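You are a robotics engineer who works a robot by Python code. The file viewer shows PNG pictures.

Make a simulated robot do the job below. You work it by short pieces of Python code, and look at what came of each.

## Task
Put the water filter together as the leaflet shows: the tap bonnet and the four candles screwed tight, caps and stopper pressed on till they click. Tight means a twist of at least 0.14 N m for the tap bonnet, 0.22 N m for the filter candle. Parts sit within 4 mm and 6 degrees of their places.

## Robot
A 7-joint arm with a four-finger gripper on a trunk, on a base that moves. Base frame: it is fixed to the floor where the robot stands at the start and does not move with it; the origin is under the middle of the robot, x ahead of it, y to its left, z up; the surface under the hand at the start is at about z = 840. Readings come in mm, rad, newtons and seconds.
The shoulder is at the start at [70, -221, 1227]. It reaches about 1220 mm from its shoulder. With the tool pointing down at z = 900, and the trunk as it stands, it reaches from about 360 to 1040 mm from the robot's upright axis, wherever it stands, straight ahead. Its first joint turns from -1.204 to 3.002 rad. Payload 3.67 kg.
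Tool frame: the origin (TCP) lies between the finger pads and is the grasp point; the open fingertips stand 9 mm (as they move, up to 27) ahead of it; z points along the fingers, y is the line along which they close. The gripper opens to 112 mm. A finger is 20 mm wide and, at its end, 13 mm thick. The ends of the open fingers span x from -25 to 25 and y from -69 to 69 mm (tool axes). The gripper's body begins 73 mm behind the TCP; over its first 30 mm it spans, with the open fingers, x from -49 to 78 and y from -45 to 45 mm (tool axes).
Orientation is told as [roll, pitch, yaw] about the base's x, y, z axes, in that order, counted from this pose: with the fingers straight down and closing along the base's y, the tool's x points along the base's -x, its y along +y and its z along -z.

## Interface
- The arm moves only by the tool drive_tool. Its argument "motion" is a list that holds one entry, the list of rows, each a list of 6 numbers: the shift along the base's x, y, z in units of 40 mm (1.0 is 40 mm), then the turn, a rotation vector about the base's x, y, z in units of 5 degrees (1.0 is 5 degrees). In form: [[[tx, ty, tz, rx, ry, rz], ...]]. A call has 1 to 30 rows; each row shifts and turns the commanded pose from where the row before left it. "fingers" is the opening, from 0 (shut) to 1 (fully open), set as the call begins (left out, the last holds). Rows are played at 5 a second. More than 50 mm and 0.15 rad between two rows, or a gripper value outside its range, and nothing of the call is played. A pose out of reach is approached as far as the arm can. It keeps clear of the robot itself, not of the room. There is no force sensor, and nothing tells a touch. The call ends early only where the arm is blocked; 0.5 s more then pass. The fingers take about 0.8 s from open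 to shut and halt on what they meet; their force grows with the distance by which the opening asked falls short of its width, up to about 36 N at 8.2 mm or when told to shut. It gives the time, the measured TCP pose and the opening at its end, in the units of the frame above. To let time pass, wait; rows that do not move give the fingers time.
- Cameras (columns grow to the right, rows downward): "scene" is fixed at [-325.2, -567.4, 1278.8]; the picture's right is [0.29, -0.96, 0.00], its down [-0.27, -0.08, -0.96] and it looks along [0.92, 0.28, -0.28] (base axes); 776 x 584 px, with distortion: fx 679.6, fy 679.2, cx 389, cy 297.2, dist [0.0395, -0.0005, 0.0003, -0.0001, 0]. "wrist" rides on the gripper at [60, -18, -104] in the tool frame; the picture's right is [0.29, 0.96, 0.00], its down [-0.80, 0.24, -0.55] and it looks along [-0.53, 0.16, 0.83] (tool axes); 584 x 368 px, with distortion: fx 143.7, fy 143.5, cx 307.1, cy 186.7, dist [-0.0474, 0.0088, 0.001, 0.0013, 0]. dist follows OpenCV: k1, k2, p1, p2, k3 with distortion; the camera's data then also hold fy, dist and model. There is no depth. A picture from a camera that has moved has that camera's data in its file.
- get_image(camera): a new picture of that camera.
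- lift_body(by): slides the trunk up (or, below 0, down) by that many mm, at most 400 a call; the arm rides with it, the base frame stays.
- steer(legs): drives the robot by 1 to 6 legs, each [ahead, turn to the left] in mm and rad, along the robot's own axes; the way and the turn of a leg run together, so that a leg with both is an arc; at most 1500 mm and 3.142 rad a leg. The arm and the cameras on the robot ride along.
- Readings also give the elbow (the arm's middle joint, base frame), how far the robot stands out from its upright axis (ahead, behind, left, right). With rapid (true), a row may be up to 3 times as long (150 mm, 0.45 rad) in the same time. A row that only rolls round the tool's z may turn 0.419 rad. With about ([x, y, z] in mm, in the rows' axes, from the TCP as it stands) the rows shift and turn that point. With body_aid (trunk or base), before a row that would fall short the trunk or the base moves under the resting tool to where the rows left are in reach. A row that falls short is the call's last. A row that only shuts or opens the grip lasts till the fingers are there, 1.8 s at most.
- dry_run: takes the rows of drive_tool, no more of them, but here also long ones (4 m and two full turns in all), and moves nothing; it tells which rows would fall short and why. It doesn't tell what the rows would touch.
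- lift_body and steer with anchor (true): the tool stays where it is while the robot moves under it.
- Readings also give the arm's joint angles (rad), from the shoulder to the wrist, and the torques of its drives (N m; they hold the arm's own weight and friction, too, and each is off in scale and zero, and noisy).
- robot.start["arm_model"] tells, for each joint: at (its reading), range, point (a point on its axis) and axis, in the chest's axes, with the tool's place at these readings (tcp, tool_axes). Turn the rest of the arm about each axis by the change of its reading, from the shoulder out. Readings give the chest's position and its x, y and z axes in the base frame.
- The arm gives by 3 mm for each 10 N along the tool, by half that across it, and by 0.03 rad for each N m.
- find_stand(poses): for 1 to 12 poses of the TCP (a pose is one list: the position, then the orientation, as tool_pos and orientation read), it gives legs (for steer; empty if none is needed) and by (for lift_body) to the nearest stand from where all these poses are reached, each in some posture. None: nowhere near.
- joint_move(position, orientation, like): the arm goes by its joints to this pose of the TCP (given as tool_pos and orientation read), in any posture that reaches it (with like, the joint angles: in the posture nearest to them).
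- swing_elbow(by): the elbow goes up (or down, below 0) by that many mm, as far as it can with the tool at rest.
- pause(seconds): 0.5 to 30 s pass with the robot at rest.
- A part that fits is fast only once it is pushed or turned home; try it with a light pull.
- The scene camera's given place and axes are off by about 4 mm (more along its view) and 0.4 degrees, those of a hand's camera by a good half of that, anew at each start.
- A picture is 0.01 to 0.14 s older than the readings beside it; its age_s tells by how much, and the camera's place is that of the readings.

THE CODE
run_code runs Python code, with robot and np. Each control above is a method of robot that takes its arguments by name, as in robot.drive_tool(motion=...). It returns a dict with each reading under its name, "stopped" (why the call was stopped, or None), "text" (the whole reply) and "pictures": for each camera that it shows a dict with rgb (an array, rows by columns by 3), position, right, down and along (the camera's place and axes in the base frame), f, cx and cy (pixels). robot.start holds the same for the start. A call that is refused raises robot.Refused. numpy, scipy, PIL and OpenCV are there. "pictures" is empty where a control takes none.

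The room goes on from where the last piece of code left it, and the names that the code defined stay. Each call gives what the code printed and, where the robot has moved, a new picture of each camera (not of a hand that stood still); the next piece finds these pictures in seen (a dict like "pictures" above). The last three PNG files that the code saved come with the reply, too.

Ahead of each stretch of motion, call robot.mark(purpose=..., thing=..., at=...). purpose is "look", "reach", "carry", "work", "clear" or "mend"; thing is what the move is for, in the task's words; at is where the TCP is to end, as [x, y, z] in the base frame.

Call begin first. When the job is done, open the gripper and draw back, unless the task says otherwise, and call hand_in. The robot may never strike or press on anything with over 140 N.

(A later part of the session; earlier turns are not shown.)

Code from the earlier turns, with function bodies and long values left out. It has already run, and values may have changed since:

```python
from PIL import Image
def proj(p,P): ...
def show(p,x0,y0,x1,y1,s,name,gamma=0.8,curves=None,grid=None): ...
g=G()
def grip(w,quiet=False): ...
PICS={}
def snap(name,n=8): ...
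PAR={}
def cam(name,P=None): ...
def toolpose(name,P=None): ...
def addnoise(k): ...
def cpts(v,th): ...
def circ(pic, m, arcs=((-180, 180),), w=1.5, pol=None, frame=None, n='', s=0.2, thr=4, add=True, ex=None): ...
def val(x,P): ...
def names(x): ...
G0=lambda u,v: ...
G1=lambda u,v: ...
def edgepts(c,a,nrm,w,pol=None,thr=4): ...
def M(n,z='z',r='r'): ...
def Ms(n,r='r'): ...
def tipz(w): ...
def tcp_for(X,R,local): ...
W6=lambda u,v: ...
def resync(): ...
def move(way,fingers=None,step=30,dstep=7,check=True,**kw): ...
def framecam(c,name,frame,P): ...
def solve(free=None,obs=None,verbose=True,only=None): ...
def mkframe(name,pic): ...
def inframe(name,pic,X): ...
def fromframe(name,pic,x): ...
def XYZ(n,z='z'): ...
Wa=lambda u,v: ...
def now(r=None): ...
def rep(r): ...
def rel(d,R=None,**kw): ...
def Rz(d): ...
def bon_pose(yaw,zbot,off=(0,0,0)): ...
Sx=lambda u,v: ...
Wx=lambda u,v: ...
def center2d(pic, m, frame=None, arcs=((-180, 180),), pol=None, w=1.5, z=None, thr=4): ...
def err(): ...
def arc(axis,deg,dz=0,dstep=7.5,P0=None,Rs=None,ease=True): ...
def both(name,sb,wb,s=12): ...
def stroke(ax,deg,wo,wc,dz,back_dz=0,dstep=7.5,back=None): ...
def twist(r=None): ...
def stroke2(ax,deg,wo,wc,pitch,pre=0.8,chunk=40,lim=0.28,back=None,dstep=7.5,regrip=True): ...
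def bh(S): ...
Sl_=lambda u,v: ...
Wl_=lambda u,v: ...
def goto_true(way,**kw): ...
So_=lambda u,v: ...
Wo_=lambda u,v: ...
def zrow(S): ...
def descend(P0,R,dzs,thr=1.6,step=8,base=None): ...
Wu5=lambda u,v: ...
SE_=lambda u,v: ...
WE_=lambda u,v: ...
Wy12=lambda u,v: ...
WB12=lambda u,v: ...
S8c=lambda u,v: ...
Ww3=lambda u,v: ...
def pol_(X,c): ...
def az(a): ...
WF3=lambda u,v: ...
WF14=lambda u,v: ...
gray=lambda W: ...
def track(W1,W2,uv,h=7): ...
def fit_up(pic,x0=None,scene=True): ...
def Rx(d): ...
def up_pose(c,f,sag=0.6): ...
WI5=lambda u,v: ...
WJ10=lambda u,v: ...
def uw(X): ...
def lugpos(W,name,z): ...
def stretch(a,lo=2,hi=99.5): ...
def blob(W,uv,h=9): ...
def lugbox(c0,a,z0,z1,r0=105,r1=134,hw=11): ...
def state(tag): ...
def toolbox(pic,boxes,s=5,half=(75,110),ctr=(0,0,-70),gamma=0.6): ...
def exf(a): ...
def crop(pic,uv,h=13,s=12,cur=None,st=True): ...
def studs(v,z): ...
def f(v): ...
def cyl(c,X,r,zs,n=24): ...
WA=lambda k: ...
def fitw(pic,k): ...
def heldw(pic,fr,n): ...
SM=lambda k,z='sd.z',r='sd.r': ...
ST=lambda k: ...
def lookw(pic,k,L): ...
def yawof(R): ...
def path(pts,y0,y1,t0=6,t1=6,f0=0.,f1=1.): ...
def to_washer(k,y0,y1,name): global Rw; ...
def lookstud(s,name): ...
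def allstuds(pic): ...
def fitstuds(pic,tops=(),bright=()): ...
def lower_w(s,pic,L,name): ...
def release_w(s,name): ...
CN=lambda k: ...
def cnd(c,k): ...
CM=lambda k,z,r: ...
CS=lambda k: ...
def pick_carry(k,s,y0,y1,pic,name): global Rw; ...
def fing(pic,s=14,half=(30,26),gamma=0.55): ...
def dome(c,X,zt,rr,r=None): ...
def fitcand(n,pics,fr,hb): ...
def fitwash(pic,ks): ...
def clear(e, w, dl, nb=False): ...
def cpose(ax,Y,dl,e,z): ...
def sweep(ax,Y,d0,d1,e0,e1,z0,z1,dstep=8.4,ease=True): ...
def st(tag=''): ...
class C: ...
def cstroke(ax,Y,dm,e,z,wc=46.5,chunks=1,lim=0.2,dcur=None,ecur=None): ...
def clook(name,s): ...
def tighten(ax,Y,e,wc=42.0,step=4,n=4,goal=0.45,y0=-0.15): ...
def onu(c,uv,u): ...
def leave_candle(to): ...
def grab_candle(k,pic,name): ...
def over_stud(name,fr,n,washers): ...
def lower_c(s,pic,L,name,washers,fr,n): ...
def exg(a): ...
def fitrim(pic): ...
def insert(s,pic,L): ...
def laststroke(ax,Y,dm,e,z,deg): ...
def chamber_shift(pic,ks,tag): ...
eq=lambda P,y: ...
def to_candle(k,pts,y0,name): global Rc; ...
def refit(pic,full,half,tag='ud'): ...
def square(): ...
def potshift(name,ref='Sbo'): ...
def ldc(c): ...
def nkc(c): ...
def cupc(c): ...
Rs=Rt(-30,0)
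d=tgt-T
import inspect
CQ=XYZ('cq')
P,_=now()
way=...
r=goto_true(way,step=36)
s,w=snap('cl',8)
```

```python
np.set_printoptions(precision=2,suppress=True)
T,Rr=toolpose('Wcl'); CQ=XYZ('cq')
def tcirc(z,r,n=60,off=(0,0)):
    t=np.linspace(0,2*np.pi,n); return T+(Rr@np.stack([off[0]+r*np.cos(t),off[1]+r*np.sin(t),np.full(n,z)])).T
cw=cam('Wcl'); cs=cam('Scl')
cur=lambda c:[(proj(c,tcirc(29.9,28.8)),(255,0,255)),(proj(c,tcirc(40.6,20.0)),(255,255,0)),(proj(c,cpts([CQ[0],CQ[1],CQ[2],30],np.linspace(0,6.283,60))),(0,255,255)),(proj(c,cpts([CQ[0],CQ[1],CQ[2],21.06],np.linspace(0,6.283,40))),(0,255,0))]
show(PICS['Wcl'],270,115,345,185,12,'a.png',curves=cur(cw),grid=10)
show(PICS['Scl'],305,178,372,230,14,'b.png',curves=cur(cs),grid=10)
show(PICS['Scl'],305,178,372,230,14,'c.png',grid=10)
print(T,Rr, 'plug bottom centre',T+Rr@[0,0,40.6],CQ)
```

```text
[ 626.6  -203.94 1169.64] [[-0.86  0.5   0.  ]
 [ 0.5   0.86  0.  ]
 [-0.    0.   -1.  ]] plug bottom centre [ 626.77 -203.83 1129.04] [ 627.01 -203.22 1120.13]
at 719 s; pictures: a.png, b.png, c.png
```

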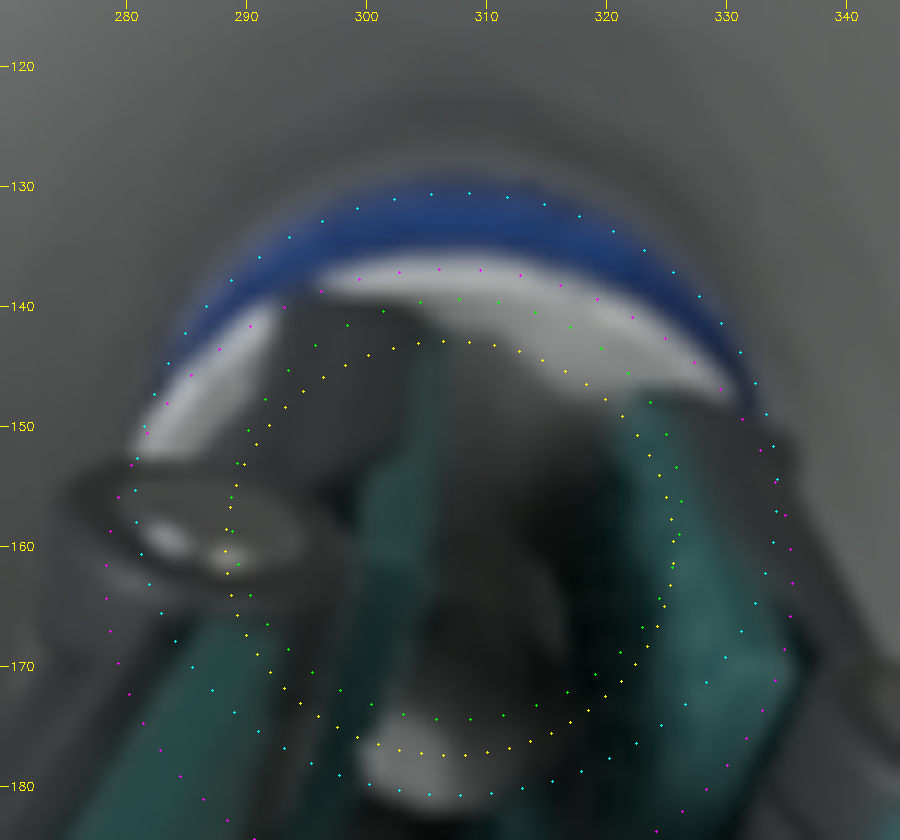

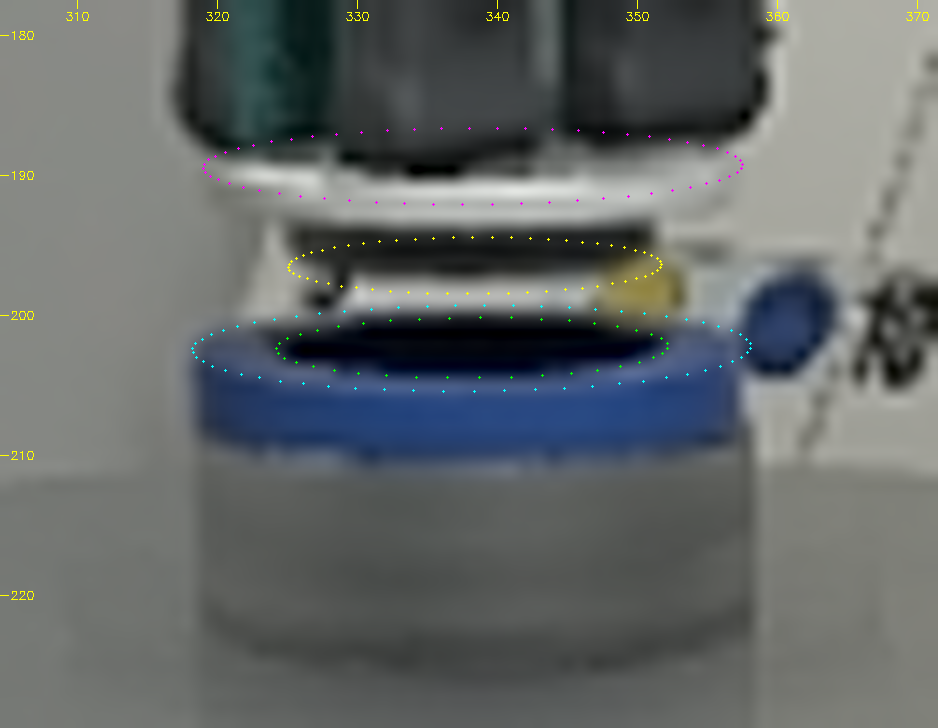

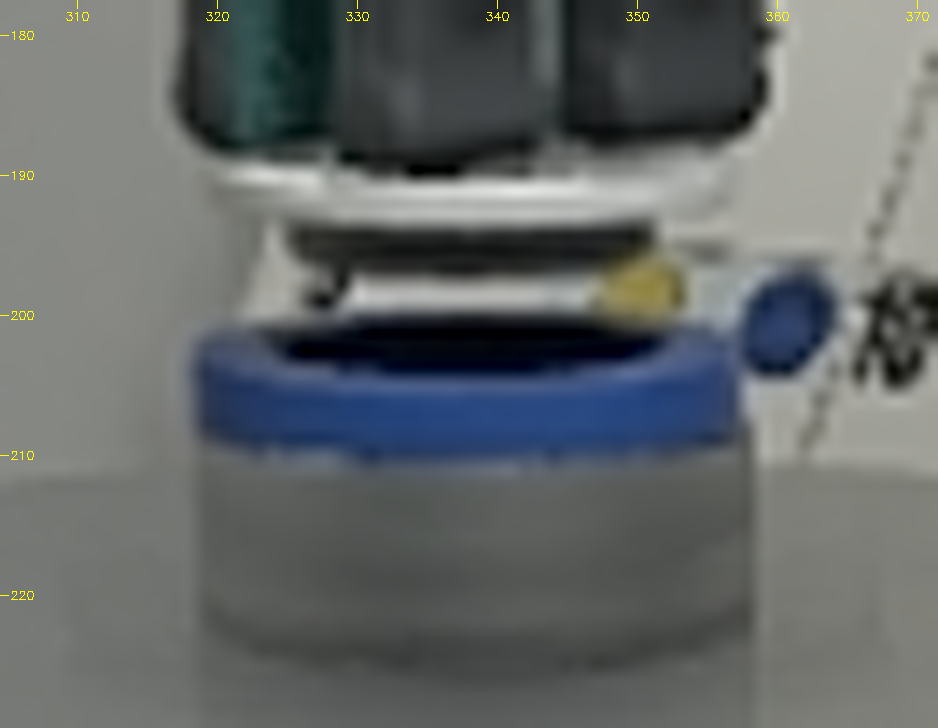

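```python
P0=g.P+np.array([0.3,0.7,0]); b0=err()[2]; print(P0,b0,g.last['joint torques'])
robot.mark(purpose="carry",thing="white stopper",at=[float(CQ[0]),float(CQ[1]),1154.0])
print(descend(P0,Rs,[-9,-13,-16],thr=1.6,base=b0))
s,w=snap('cm',8); addnoise('cm')
show(s,305,178,372,230,14,'a.png',grid=10)
show(w,270,115,345,185,12,'b.png',grid=10)
```

```text
[ 626.19 -205.39 1166.69] 2.59958928368178 [12.85, -7.67, 15.81, -0.11, 0.03, 0.22, -0.05]
-9 pos [ 626.28 -203.59 1161.06] err [0.09 1.8  3.37] give 0.8 rot [0.15, -0.19, -0.18] tq [12.88, -9.55, 16.08, 0.01, 0.04, 0.45, 0.08] 15.1 None
-13 pos [ 626.57 -203.89 1157.64] err [0.38 1.5  3.95] give 1.4 rot [0.21, -0.23, -0.13] tq [13.57, -8.02, 15.66, -0.76, -0.01, 0.52, 0.01] 15.1 None
-16 pos [ 627.43 -204.04 1154.71] err [1.24 1.35 4.02] give 1.4 rot [0.16, -0.24, -0.15] tq [11.91, -9.62, 15.01, 0.06, -0.1, 0.14, -0.02] 15.1 None
None
at 721 s; pictures: scene, wrist, a.png, b.png
```

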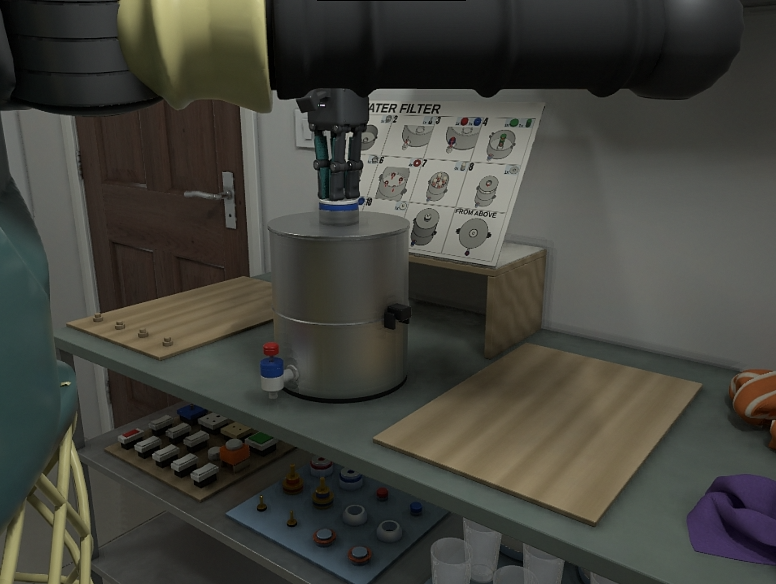

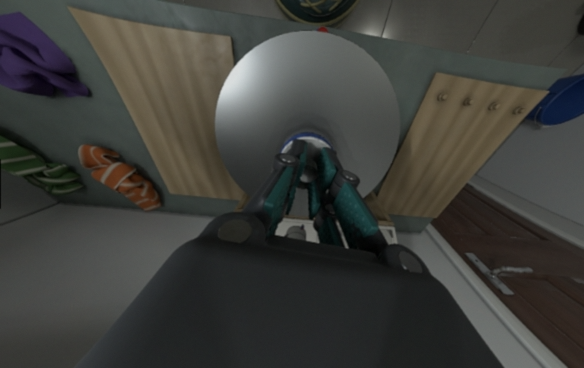

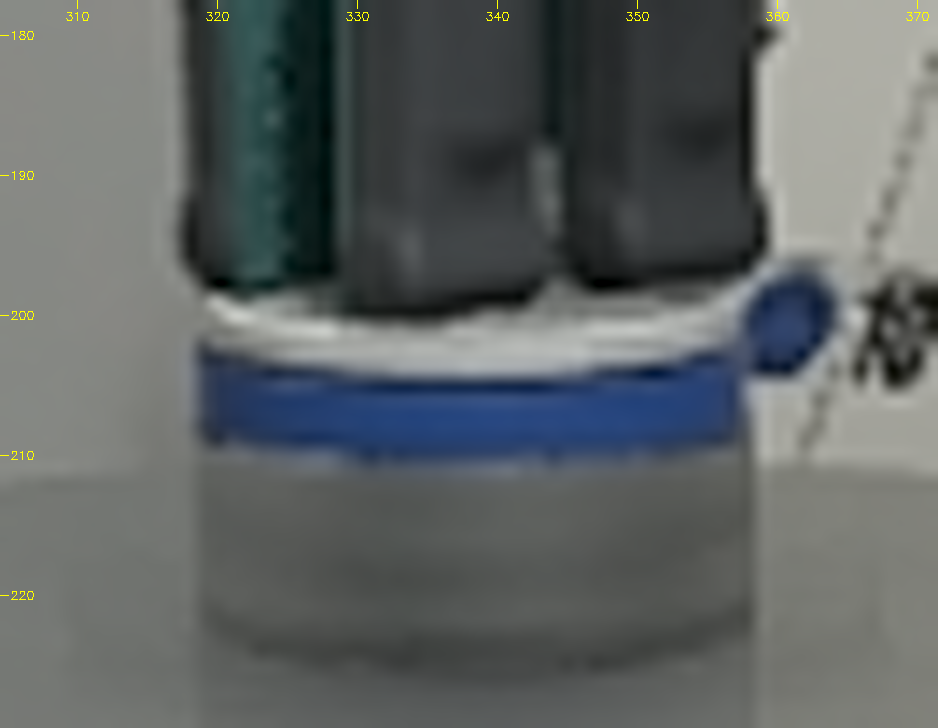

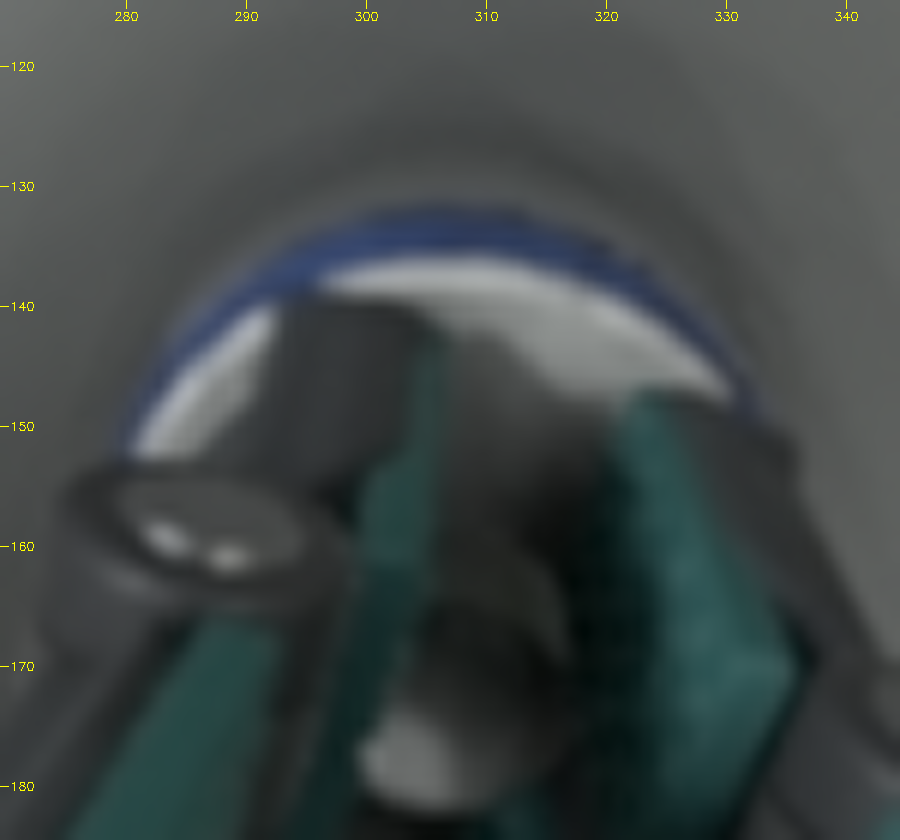

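```python
robot.mark(purpose="work",thing="white stopper",at=[float(CQ[0]),float(CQ[1]),1152.0])
print(descend(P0,Rs,[-18.5,-21,-23.5,-26],thr=8.5,base=3.6))
s,w=snap('cn',8); addnoise('cn')
show(s,305,178,372,230,14,'a.png',grid=10)
show(w,270,115,345,185,12,'b.png',grid=10)
```

```text
-18.5 pos [ 626.71 -202.71 1153.59] err [0.52 2.69 5.4 ] give 1.8 rot [0.12, -0.22, -0.15] tq [11.33, -10.3, 14.43, -0.28, 0.08, -0.03, -0.15] 15.1 None
-21 pos [ 626.7  -202.67 1153.57] err [0.51 2.72 7.88] give 4.3 rot [0.11, -0.24, -0.16] tq [8.81, -9.55, 11.19, 1.61, 0.21, -0.15, -0.03] 15.1 None
-23.5 pos [ 626.67 -202.61 1153.53] err [ 0.48  2.78 10.34] give 6.7 rot [0.12, -0.26, -0.15] tq [5.57, -9.05, 7.81, 1.25, 0.31, -0.37, 0.09] 15.1 None
-26 pos [ 626.63 -202.59 1153.48] err [ 0.44  2.8  12.8 ] give 9.2 rot [0.11, -0.26, -0.1] tq [5.23, -8.98, 6.94, 1.88, 0.53, -0.33, 0.17] 15.1 None
9.197109547137325
at 723 s; pictures: scene, wrist, a.png, b.png
```

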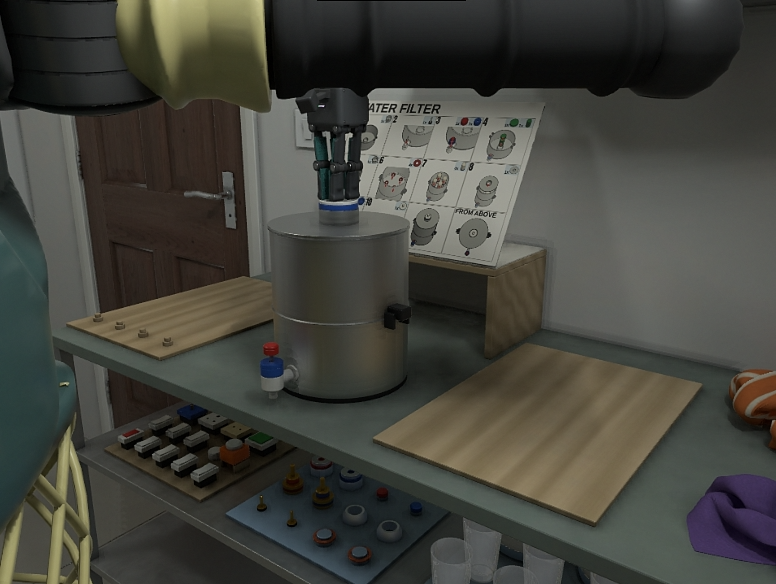

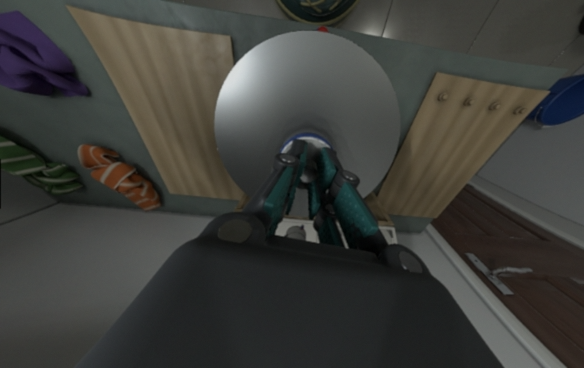

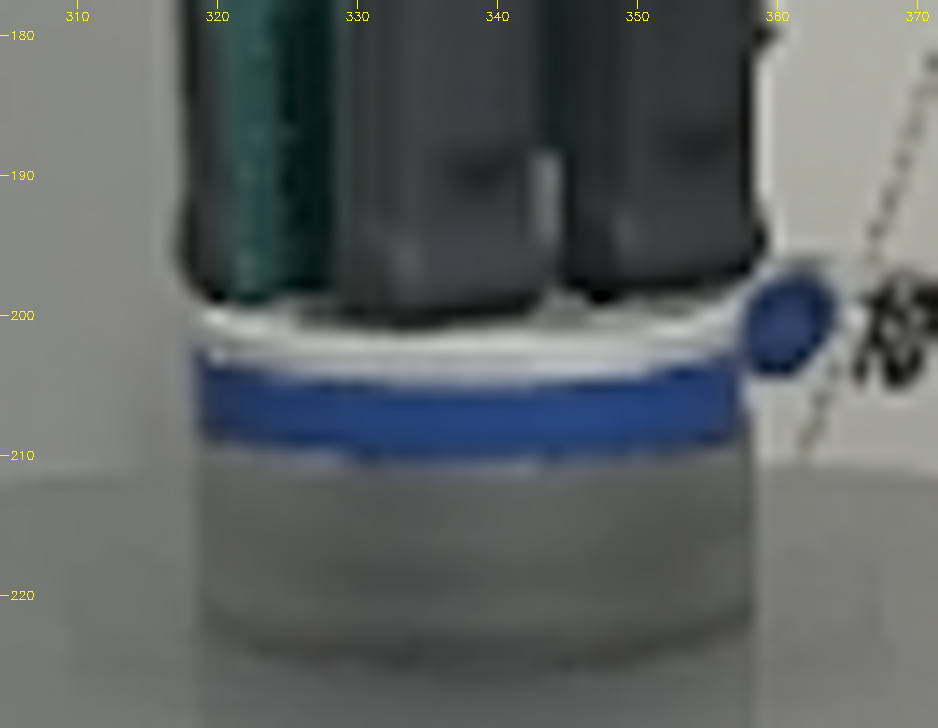

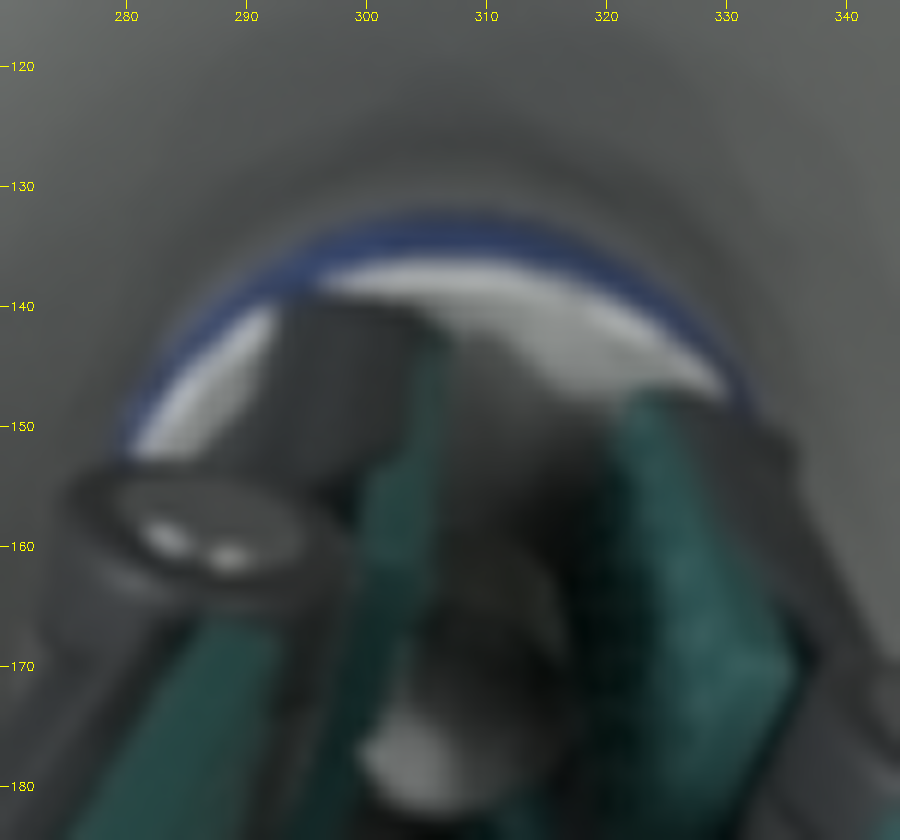

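```python
robot.mark(purpose="work",thing="white stopper",at=[float(CQ[0]),float(CQ[1]),1157.0])
print(descend(P0,Rs,[-11.5],thr=99,base=2.8))
s,w=snap('co',8); addnoise('co')
a=[show(PICS['S'+k],305,185,372,230,10,None,grid=10) for k in ('cn','co')]
Image.fromarray(np.vstack(a)).save('a.png')
a=[show(PICS['S'+k],255,185,425,260,5,None,grid=10) for k in ('cn','co')]
Image.fromarray(np.vstack(a)).save('b.png')
a=[show(PICS['W'+k],270,115,345,165,9,None,grid=10) for k in ('cn','co')]
Image.fromarray(np.vstack(a)).save('c.png')
```

```text
-11.5 pos [ 627.32 -203.08 1157.9 ] err [1.13 2.31 2.72] give -0.1 rot [0.15, -0.26, -0.15] tq [13.15, -9.02, 15.64, -1.08, -0.1, 0.21, 0.08] 15.1 None
None
at 724 s; pictures: scene, wrist, a.png, b.png, c.png
```

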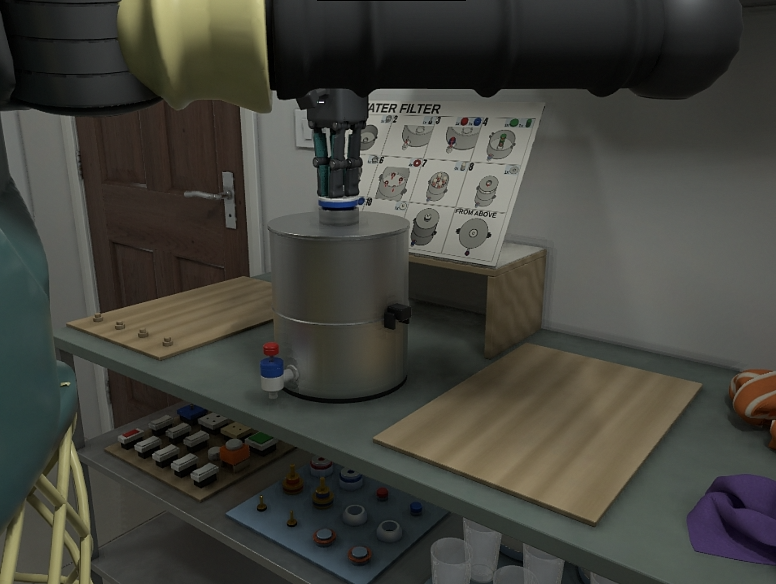

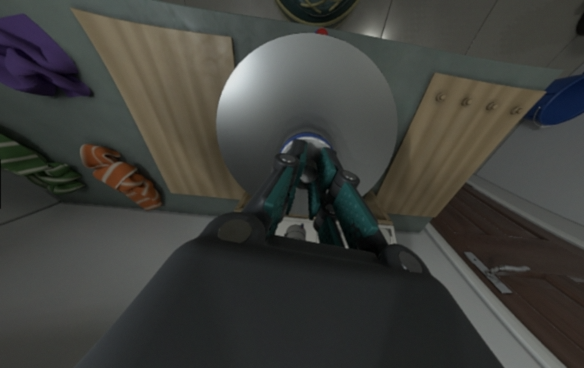

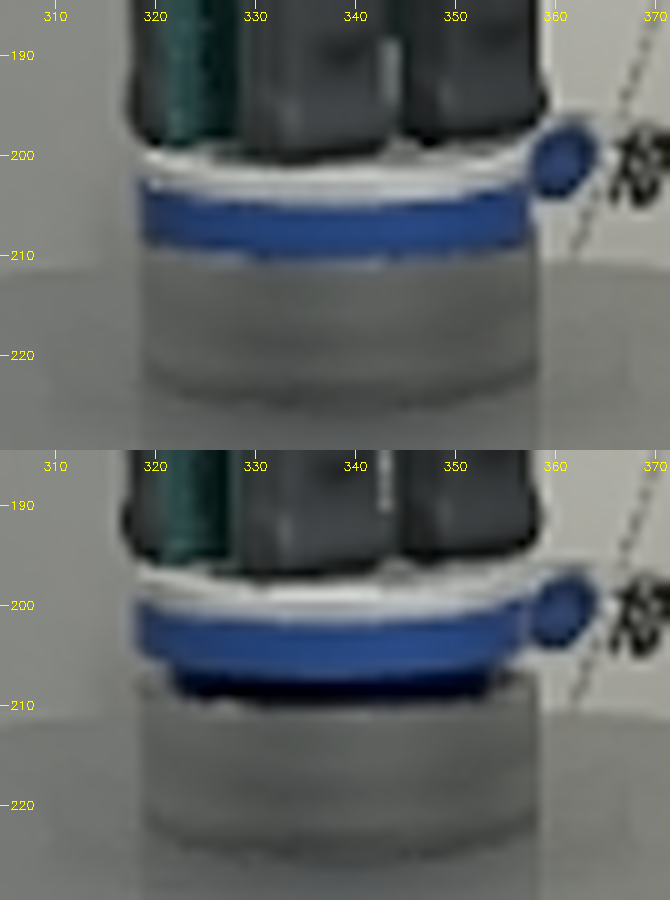

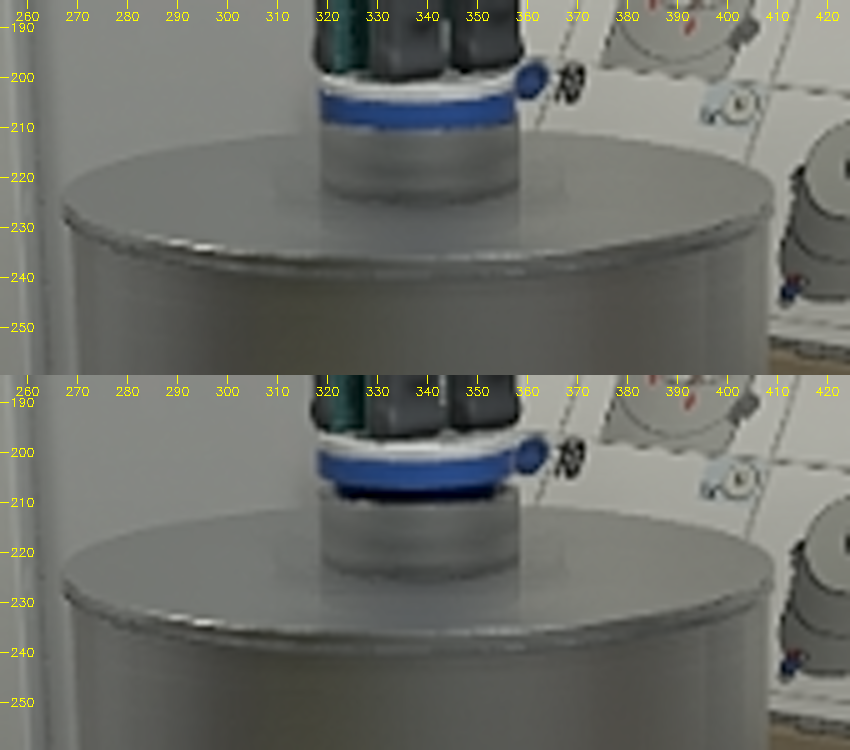

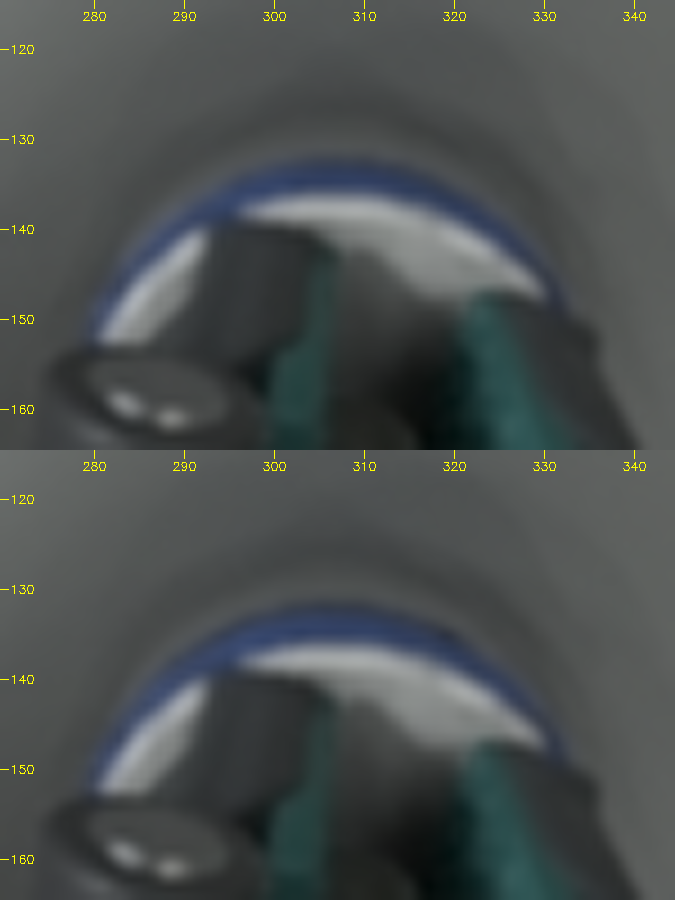

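```python
import matplotlib
def prof(k,x0=335,x1=342):
    a=PICS['S'+k]['rgb'][186:216,x0:x1].astype(float).mean(1); return a
for k in ('cl','cm','cn','co'):
    a=prof(k); print(k, 'TCPz',PICS['S'+k]['tool_pos'][2])
    print(' R',a[:,0].round().astype(int).tolist())
    print(' B',a[:,2].round().astype(int).tolist())
print(list(range(186,216)))
cs=cam('Scn'); d=cs['position'][:2]-CQ[:2]; d/=np.linalg.norm(d)
for z in (1112,1120.13,1124): print(z,proj(cs,[[*(CQ[:2]+30*d),z],[*(CQ[:2]+28.8*d),z]]))
```

```text
Traceback (most recent call last):
  File "code185", line 1, in <module>
    import matplotlib
ModuleNotFoundError: No module named 'matplotlib'
at 724 s; pictures: none, as the robot has not moved
```

```python
def prof(k,x0=335,x1=342):
    a=PICS['S'+k]['rgb'][186:216,x0:x1].astype(float).mean(1); return a
print('   ',' '.join('%3d'%v for v in range(186,216)))
for k in ('cl','cm','cn','co'):
    a=prof(k); print(k, 'TCPz',PICS['S'+k]['tool_pos'][2])
    print(' R ',' '.join('%3d'%v for v in a[:,0]))
    print(' B ',' '.join('%3d'%v for v in a[:,2]))
cs=cam('Scn'); d=cs['position'][:2]-CQ[:2]; d/=np.linalg.norm(d)
for z in (1112,1120.13,1124): print(z,proj(cs,[[*(CQ[:2]+30*d),z],[*(CQ[:2]+28.8*d),z]]))
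```

```text
186 187 188 189 190 191 192 193 194 195 196 197 198 199 200 201 202 203 204 205 206 207 208 209 210 211 212 213 214 215
cl TCPz 1169.6
 R   46  36  21  24  54 197 161 161  53  14  18  38 134 156  46   0   2   0   0  49  30  25  25  24  35  71  70  68  68  68
 B   51  39  23  25  54 197 160 161  54  15  19  37 131 156  51   4   7  10  30 108 108 108 105  93  83  93  76  69  68  69
cm TCPz 1154.8
 R   41  36  30  28  31  35  38  42  46  47  46  42  30  13  56 128 152 157 130  18  35  25  24  24  35  71  70  68  68  69
 B   46  40  34  31  34  39  43  46  51  52  51  46  33  15  56 128 152 159 145  59 104 106 105  93  82  93  77  70  68  69
cn TCPz 1154.0
 R   41  39  34  29  28  32  36  40  43  46  47  45  39  24  17  83 178 147 139  82  29  24  24  24  35  71  70  68  68  68
 B   45  43  37  32  31  35  40  44  48  51  52  50  42  26  18  82 177 149 153 120  94 104 104  94  84  94  77  70  69  69
co TCPz 1158.1
 R   27  28  33  37  40  43  46  46  43  33  17  29 118 198 142 127  61  24  24  25  29  28   0   0  23  78  72  68  68  68
 B   31  32  37  41  45  48  51  51  47  37  19  29 118 199 147 149 112  99 108 109 105  84  21   8  28  80  73  69  68  69
1112 [[338.41 210.97]
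 [338.41 210.83]]
1120.13 [[338.3  205.46]
 [338.3  205.33]]
1124 [[338.25 202.83]
 [338.25 202.7 ]]
at 724 s; pictures: none, as the robot has not moved
```

```python
robot.mark(purpose="work",thing="white stopper",at=[float(CQ[0]),float(CQ[1]),1153.0])
print(descend(P0,Rs,[-19.5,-26,-29,-32],thr=14,base=3.4))
s,w=snap('cp',8); addnoise('cp')
print('   ',' '.join('%3d'%v for v in range(186,216)))
for k in ('cn','cp'):
    a=prof(k); print(k, 'TCPz',PICS['S'+k]['tool_pos'][2])
    print(' R ',' '.join('%3d'%v for v in a[:,0]))
    print(' B ',' '.join('%3d'%v for v in a[:,2]))
a=[show(PICS['S'+k],305,185,372,230,10,None,grid=10) for k in ('cn','cp')]
Image.fromarray(np.vstack(a)).save('a.png')
a=[show(PICS['W'+k],270,115,345,165,9,None,grid=10) for k in ('cn','cp')]
Image.fromarray(np.vstack(a)).save('c.png')
```

```text
-19.5 pos [ 626.56 -203.23 1154.05] err [0.37 2.17 6.86] give 3.5 rot [0.03, -0.21, -0.21] tq [12.08, -7.68, 14.71, 0.77, 0.24, 0.39, -0.15] 15.1 None
-26 pos [ 626.54 -203.15 1153.94] err [ 0.35  2.24 13.26] give 9.9 rot [0.0, -0.38, -0.2] tq [5.23, -8.8, 8.01, 2.51, 0.68, -0.16, -0.07] 15.1 None
-29 pos [ 626.49 -203.17 1153.94] err [ 0.3   2.22 16.25] give 12.9 rot [-0.03, -0.35, -0.11] tq [1.48, -7.93, 5.5, 1.9, 0.26, -0.12, -0.02] 14.7 None
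-32 pos [ 626.45 -203.16 1153.89] err [ 0.26  2.24 19.21] give 15.8 rot [-0.02, -0.36, -0.1] tq [-1.1, -7.43, 1.4, 1.83, 0.48, -0.39, -0.03] 14.7 None
15.808417627704193
    186 187 188 189 190 191 192 193 194 195 196 197 198 199 200 201 202 203 204 205 206 207 208 209 210 211 212 213 214 215
cn TCPz 1154.0
 R   41  39  34  29  28  32  36  40  43  46  47  45  39  24  17  83 178 147 139  82  29  24  24  24  35  71  70  68  68  68
 B   45  43  37  32  31  35  40  44  48  51  52  50  42  26  18  82 177 149 153 120  94 104 104  94  84  94  77  70  69  69
cp TCPz 1154.7
 R   40  40  34  29  27  31  36  39  42  46  46  45  38  23  18  83 176 146 138  82  30  24  24  24  36  70  70  68  68  68
 B   44  44  37  32  30  34  39  43  47  50  51  49  41  25  18  83 176 148 152 121  96 103 104  94  85  94  77  69  68  69
at 726 s; pictures: scene, wrist, a.png, c.png
```

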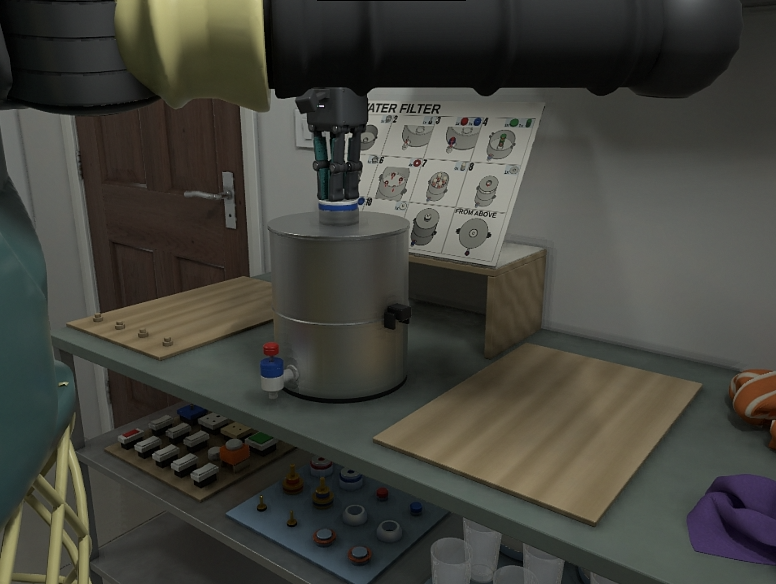

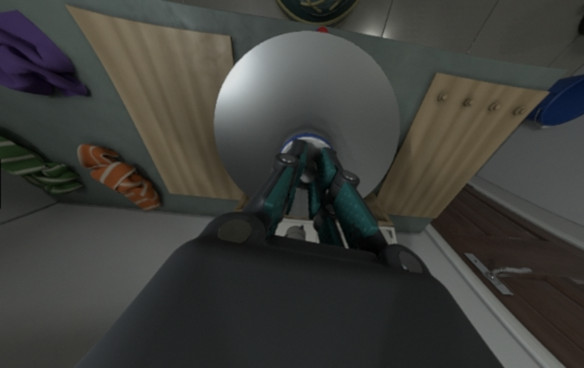

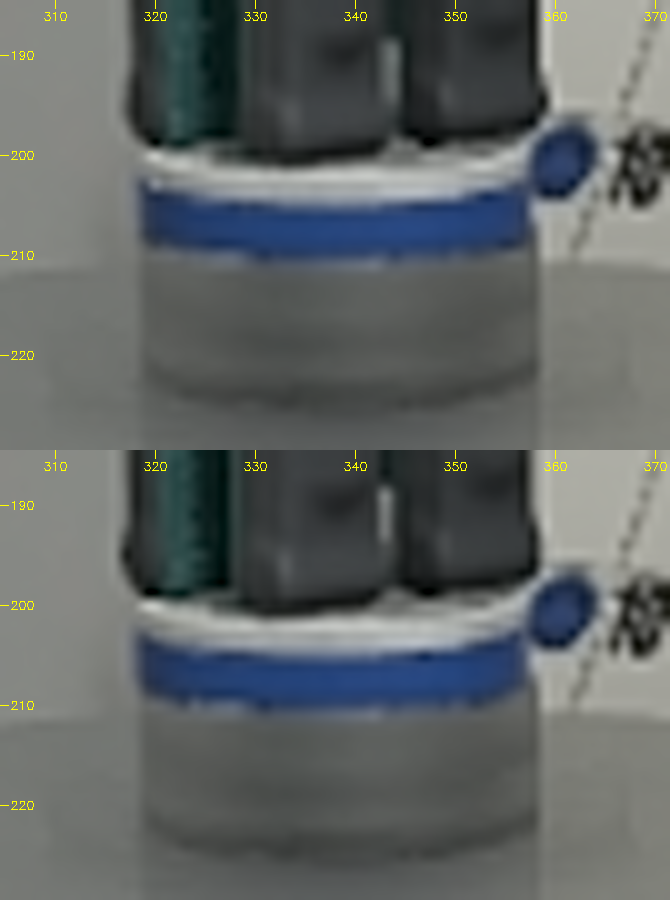

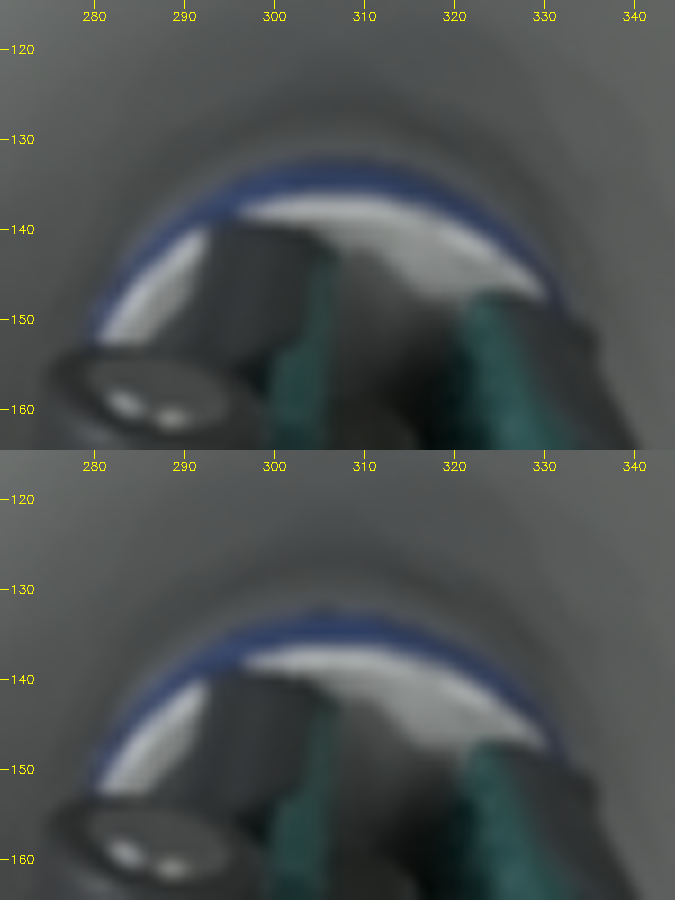

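```python
robot.mark(purpose="clear",thing="white stopper",at=[615.0,-320.0,1240.0])
r=move([(P0+[0,0,-17],Rs)],step=16,check=False)
r=grip(50)
r=move([(g.P+[0,0,45],Rs),(np.array([614,-322,1237.]),Rs)],fingers=112,step=30)
s,w=snap('cr',8); addnoise('cr')
show(s,240,150,440,410,4,'a.png',grid=20)
show(w,200,20,460,260,4,'b.png',grid=20)
show(s,305,165,372,230,12,'c.png',grid=10)
```

```text
t 726.5 pos [ 626.78 -203.68 1154.08] err [0.59 1.72 4.4 ] rot err [0.02, -0.3, -0.2] open 14.7 stopped None
   q [1.843, 1.609, 1.414, 2.318, 1.637, 1.658, -1.447] tq [12.68, -8.84, 16.21, 0.15, -0.02, 0.21, 0.07] elbow [401.3, -627.2, 1329.3] chest z 1330.6
t 727.1 pos [ 626.72 -203.36 1153.85] err [0.53 2.03 4.16] rot err [0.06, -0.29, -0.2] open 50.0 stopped None
   q [1.841, 1.609, 1.412, 2.32, 1.635, 1.656, -1.447] tq [12.55, -8.24, 16.12, 0.34, -0.19, 0.35, -0.02] elbow [401.3, -627.2, 1329.3] chest z 1331.0
t 728.9 pos [ 614.12 -320.48 1239.53] err [0.12 1.52 2.53] rot err [0.43, -0.27, -0.03] open 112.0 stopped None
   q [1.95, 1.805, 1.562, 2.26, 1.737, 1.894, -1.677] tq [5.93, -13.34, 15.69, -0.27, -0.1, 0.41, 0.1] elbow [318.7, -663.5, 1299.9] chest z 1333.1
at 729 s; pictures: scene, wrist, a.png, b.png, c.png
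```

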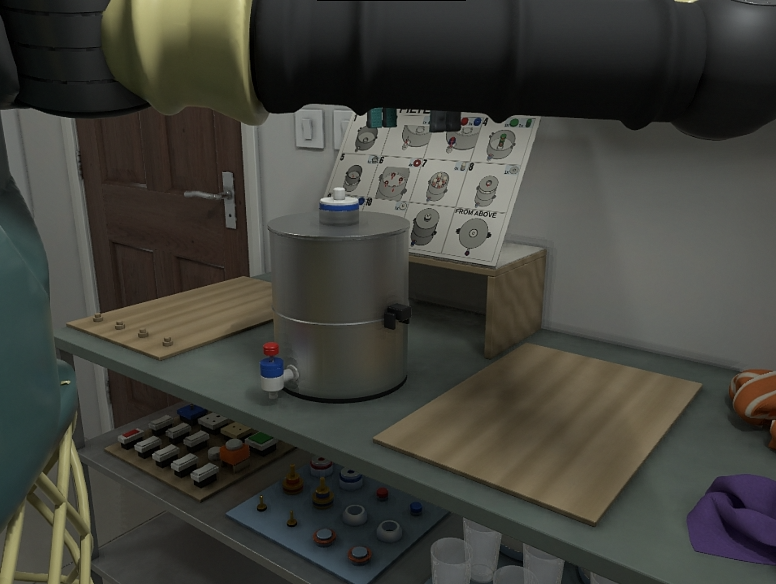

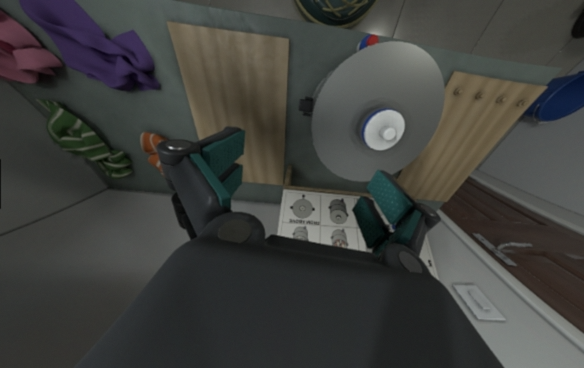

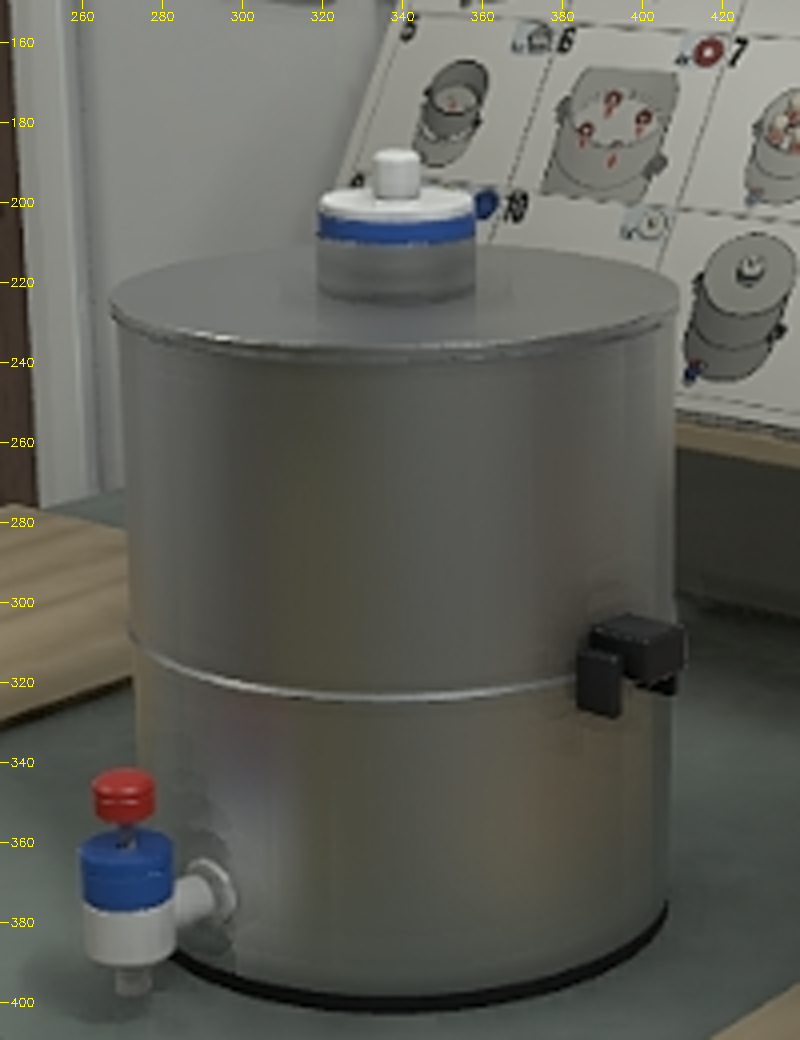

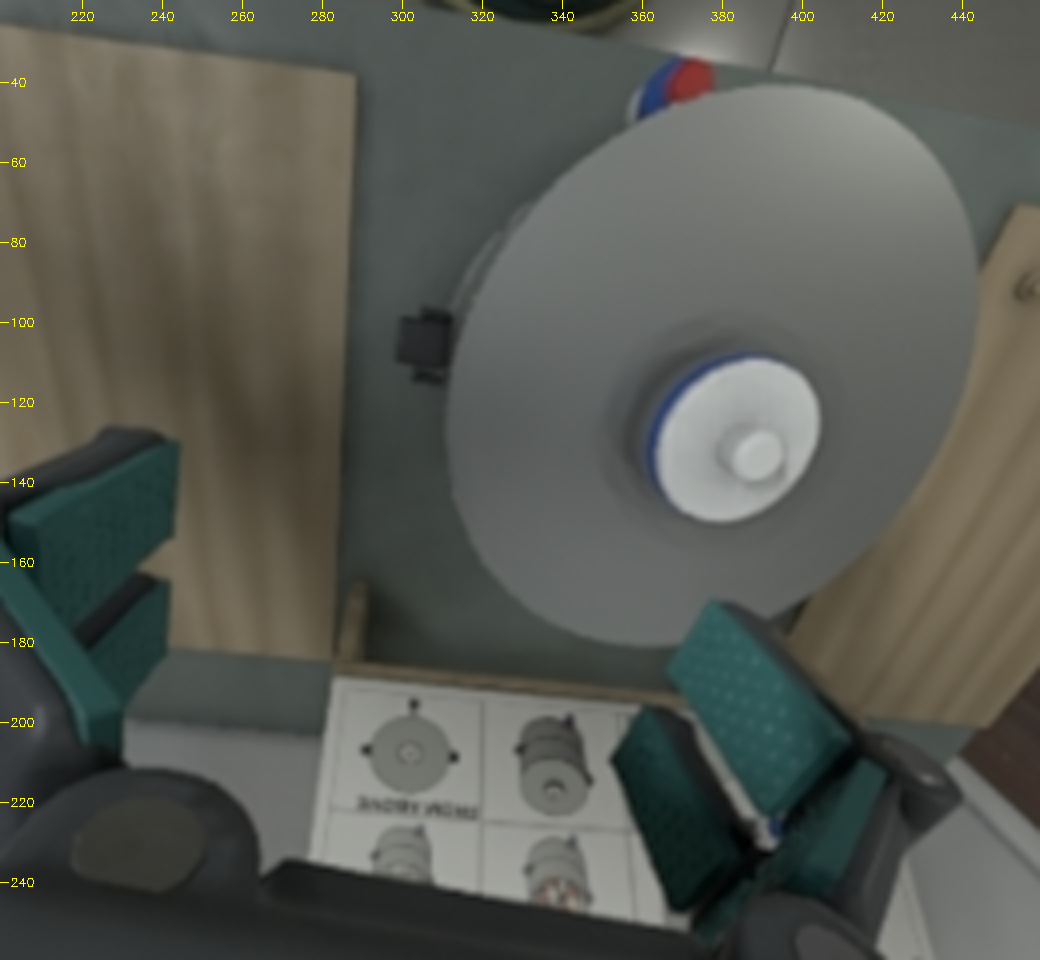

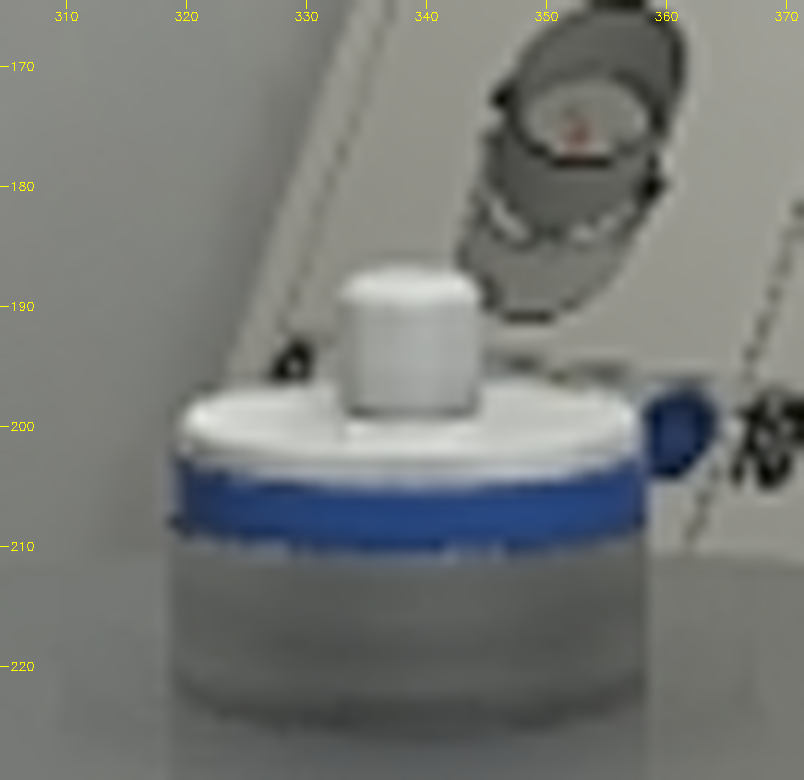

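```python
a=robot.start['pictures']['scene']['rgb']; b=PICS['Scr']['rgb']
A=show(a,0,90,776,584,1.4,None); B=show(b,0,90,776,584,1.4,None)
Image.fromarray(np.vstack([A,B])).save('a.png')
show(a,320,90,560,275,4.5,'b.png')
```

```text
at 729 s; pictures: a.png, b.png
```

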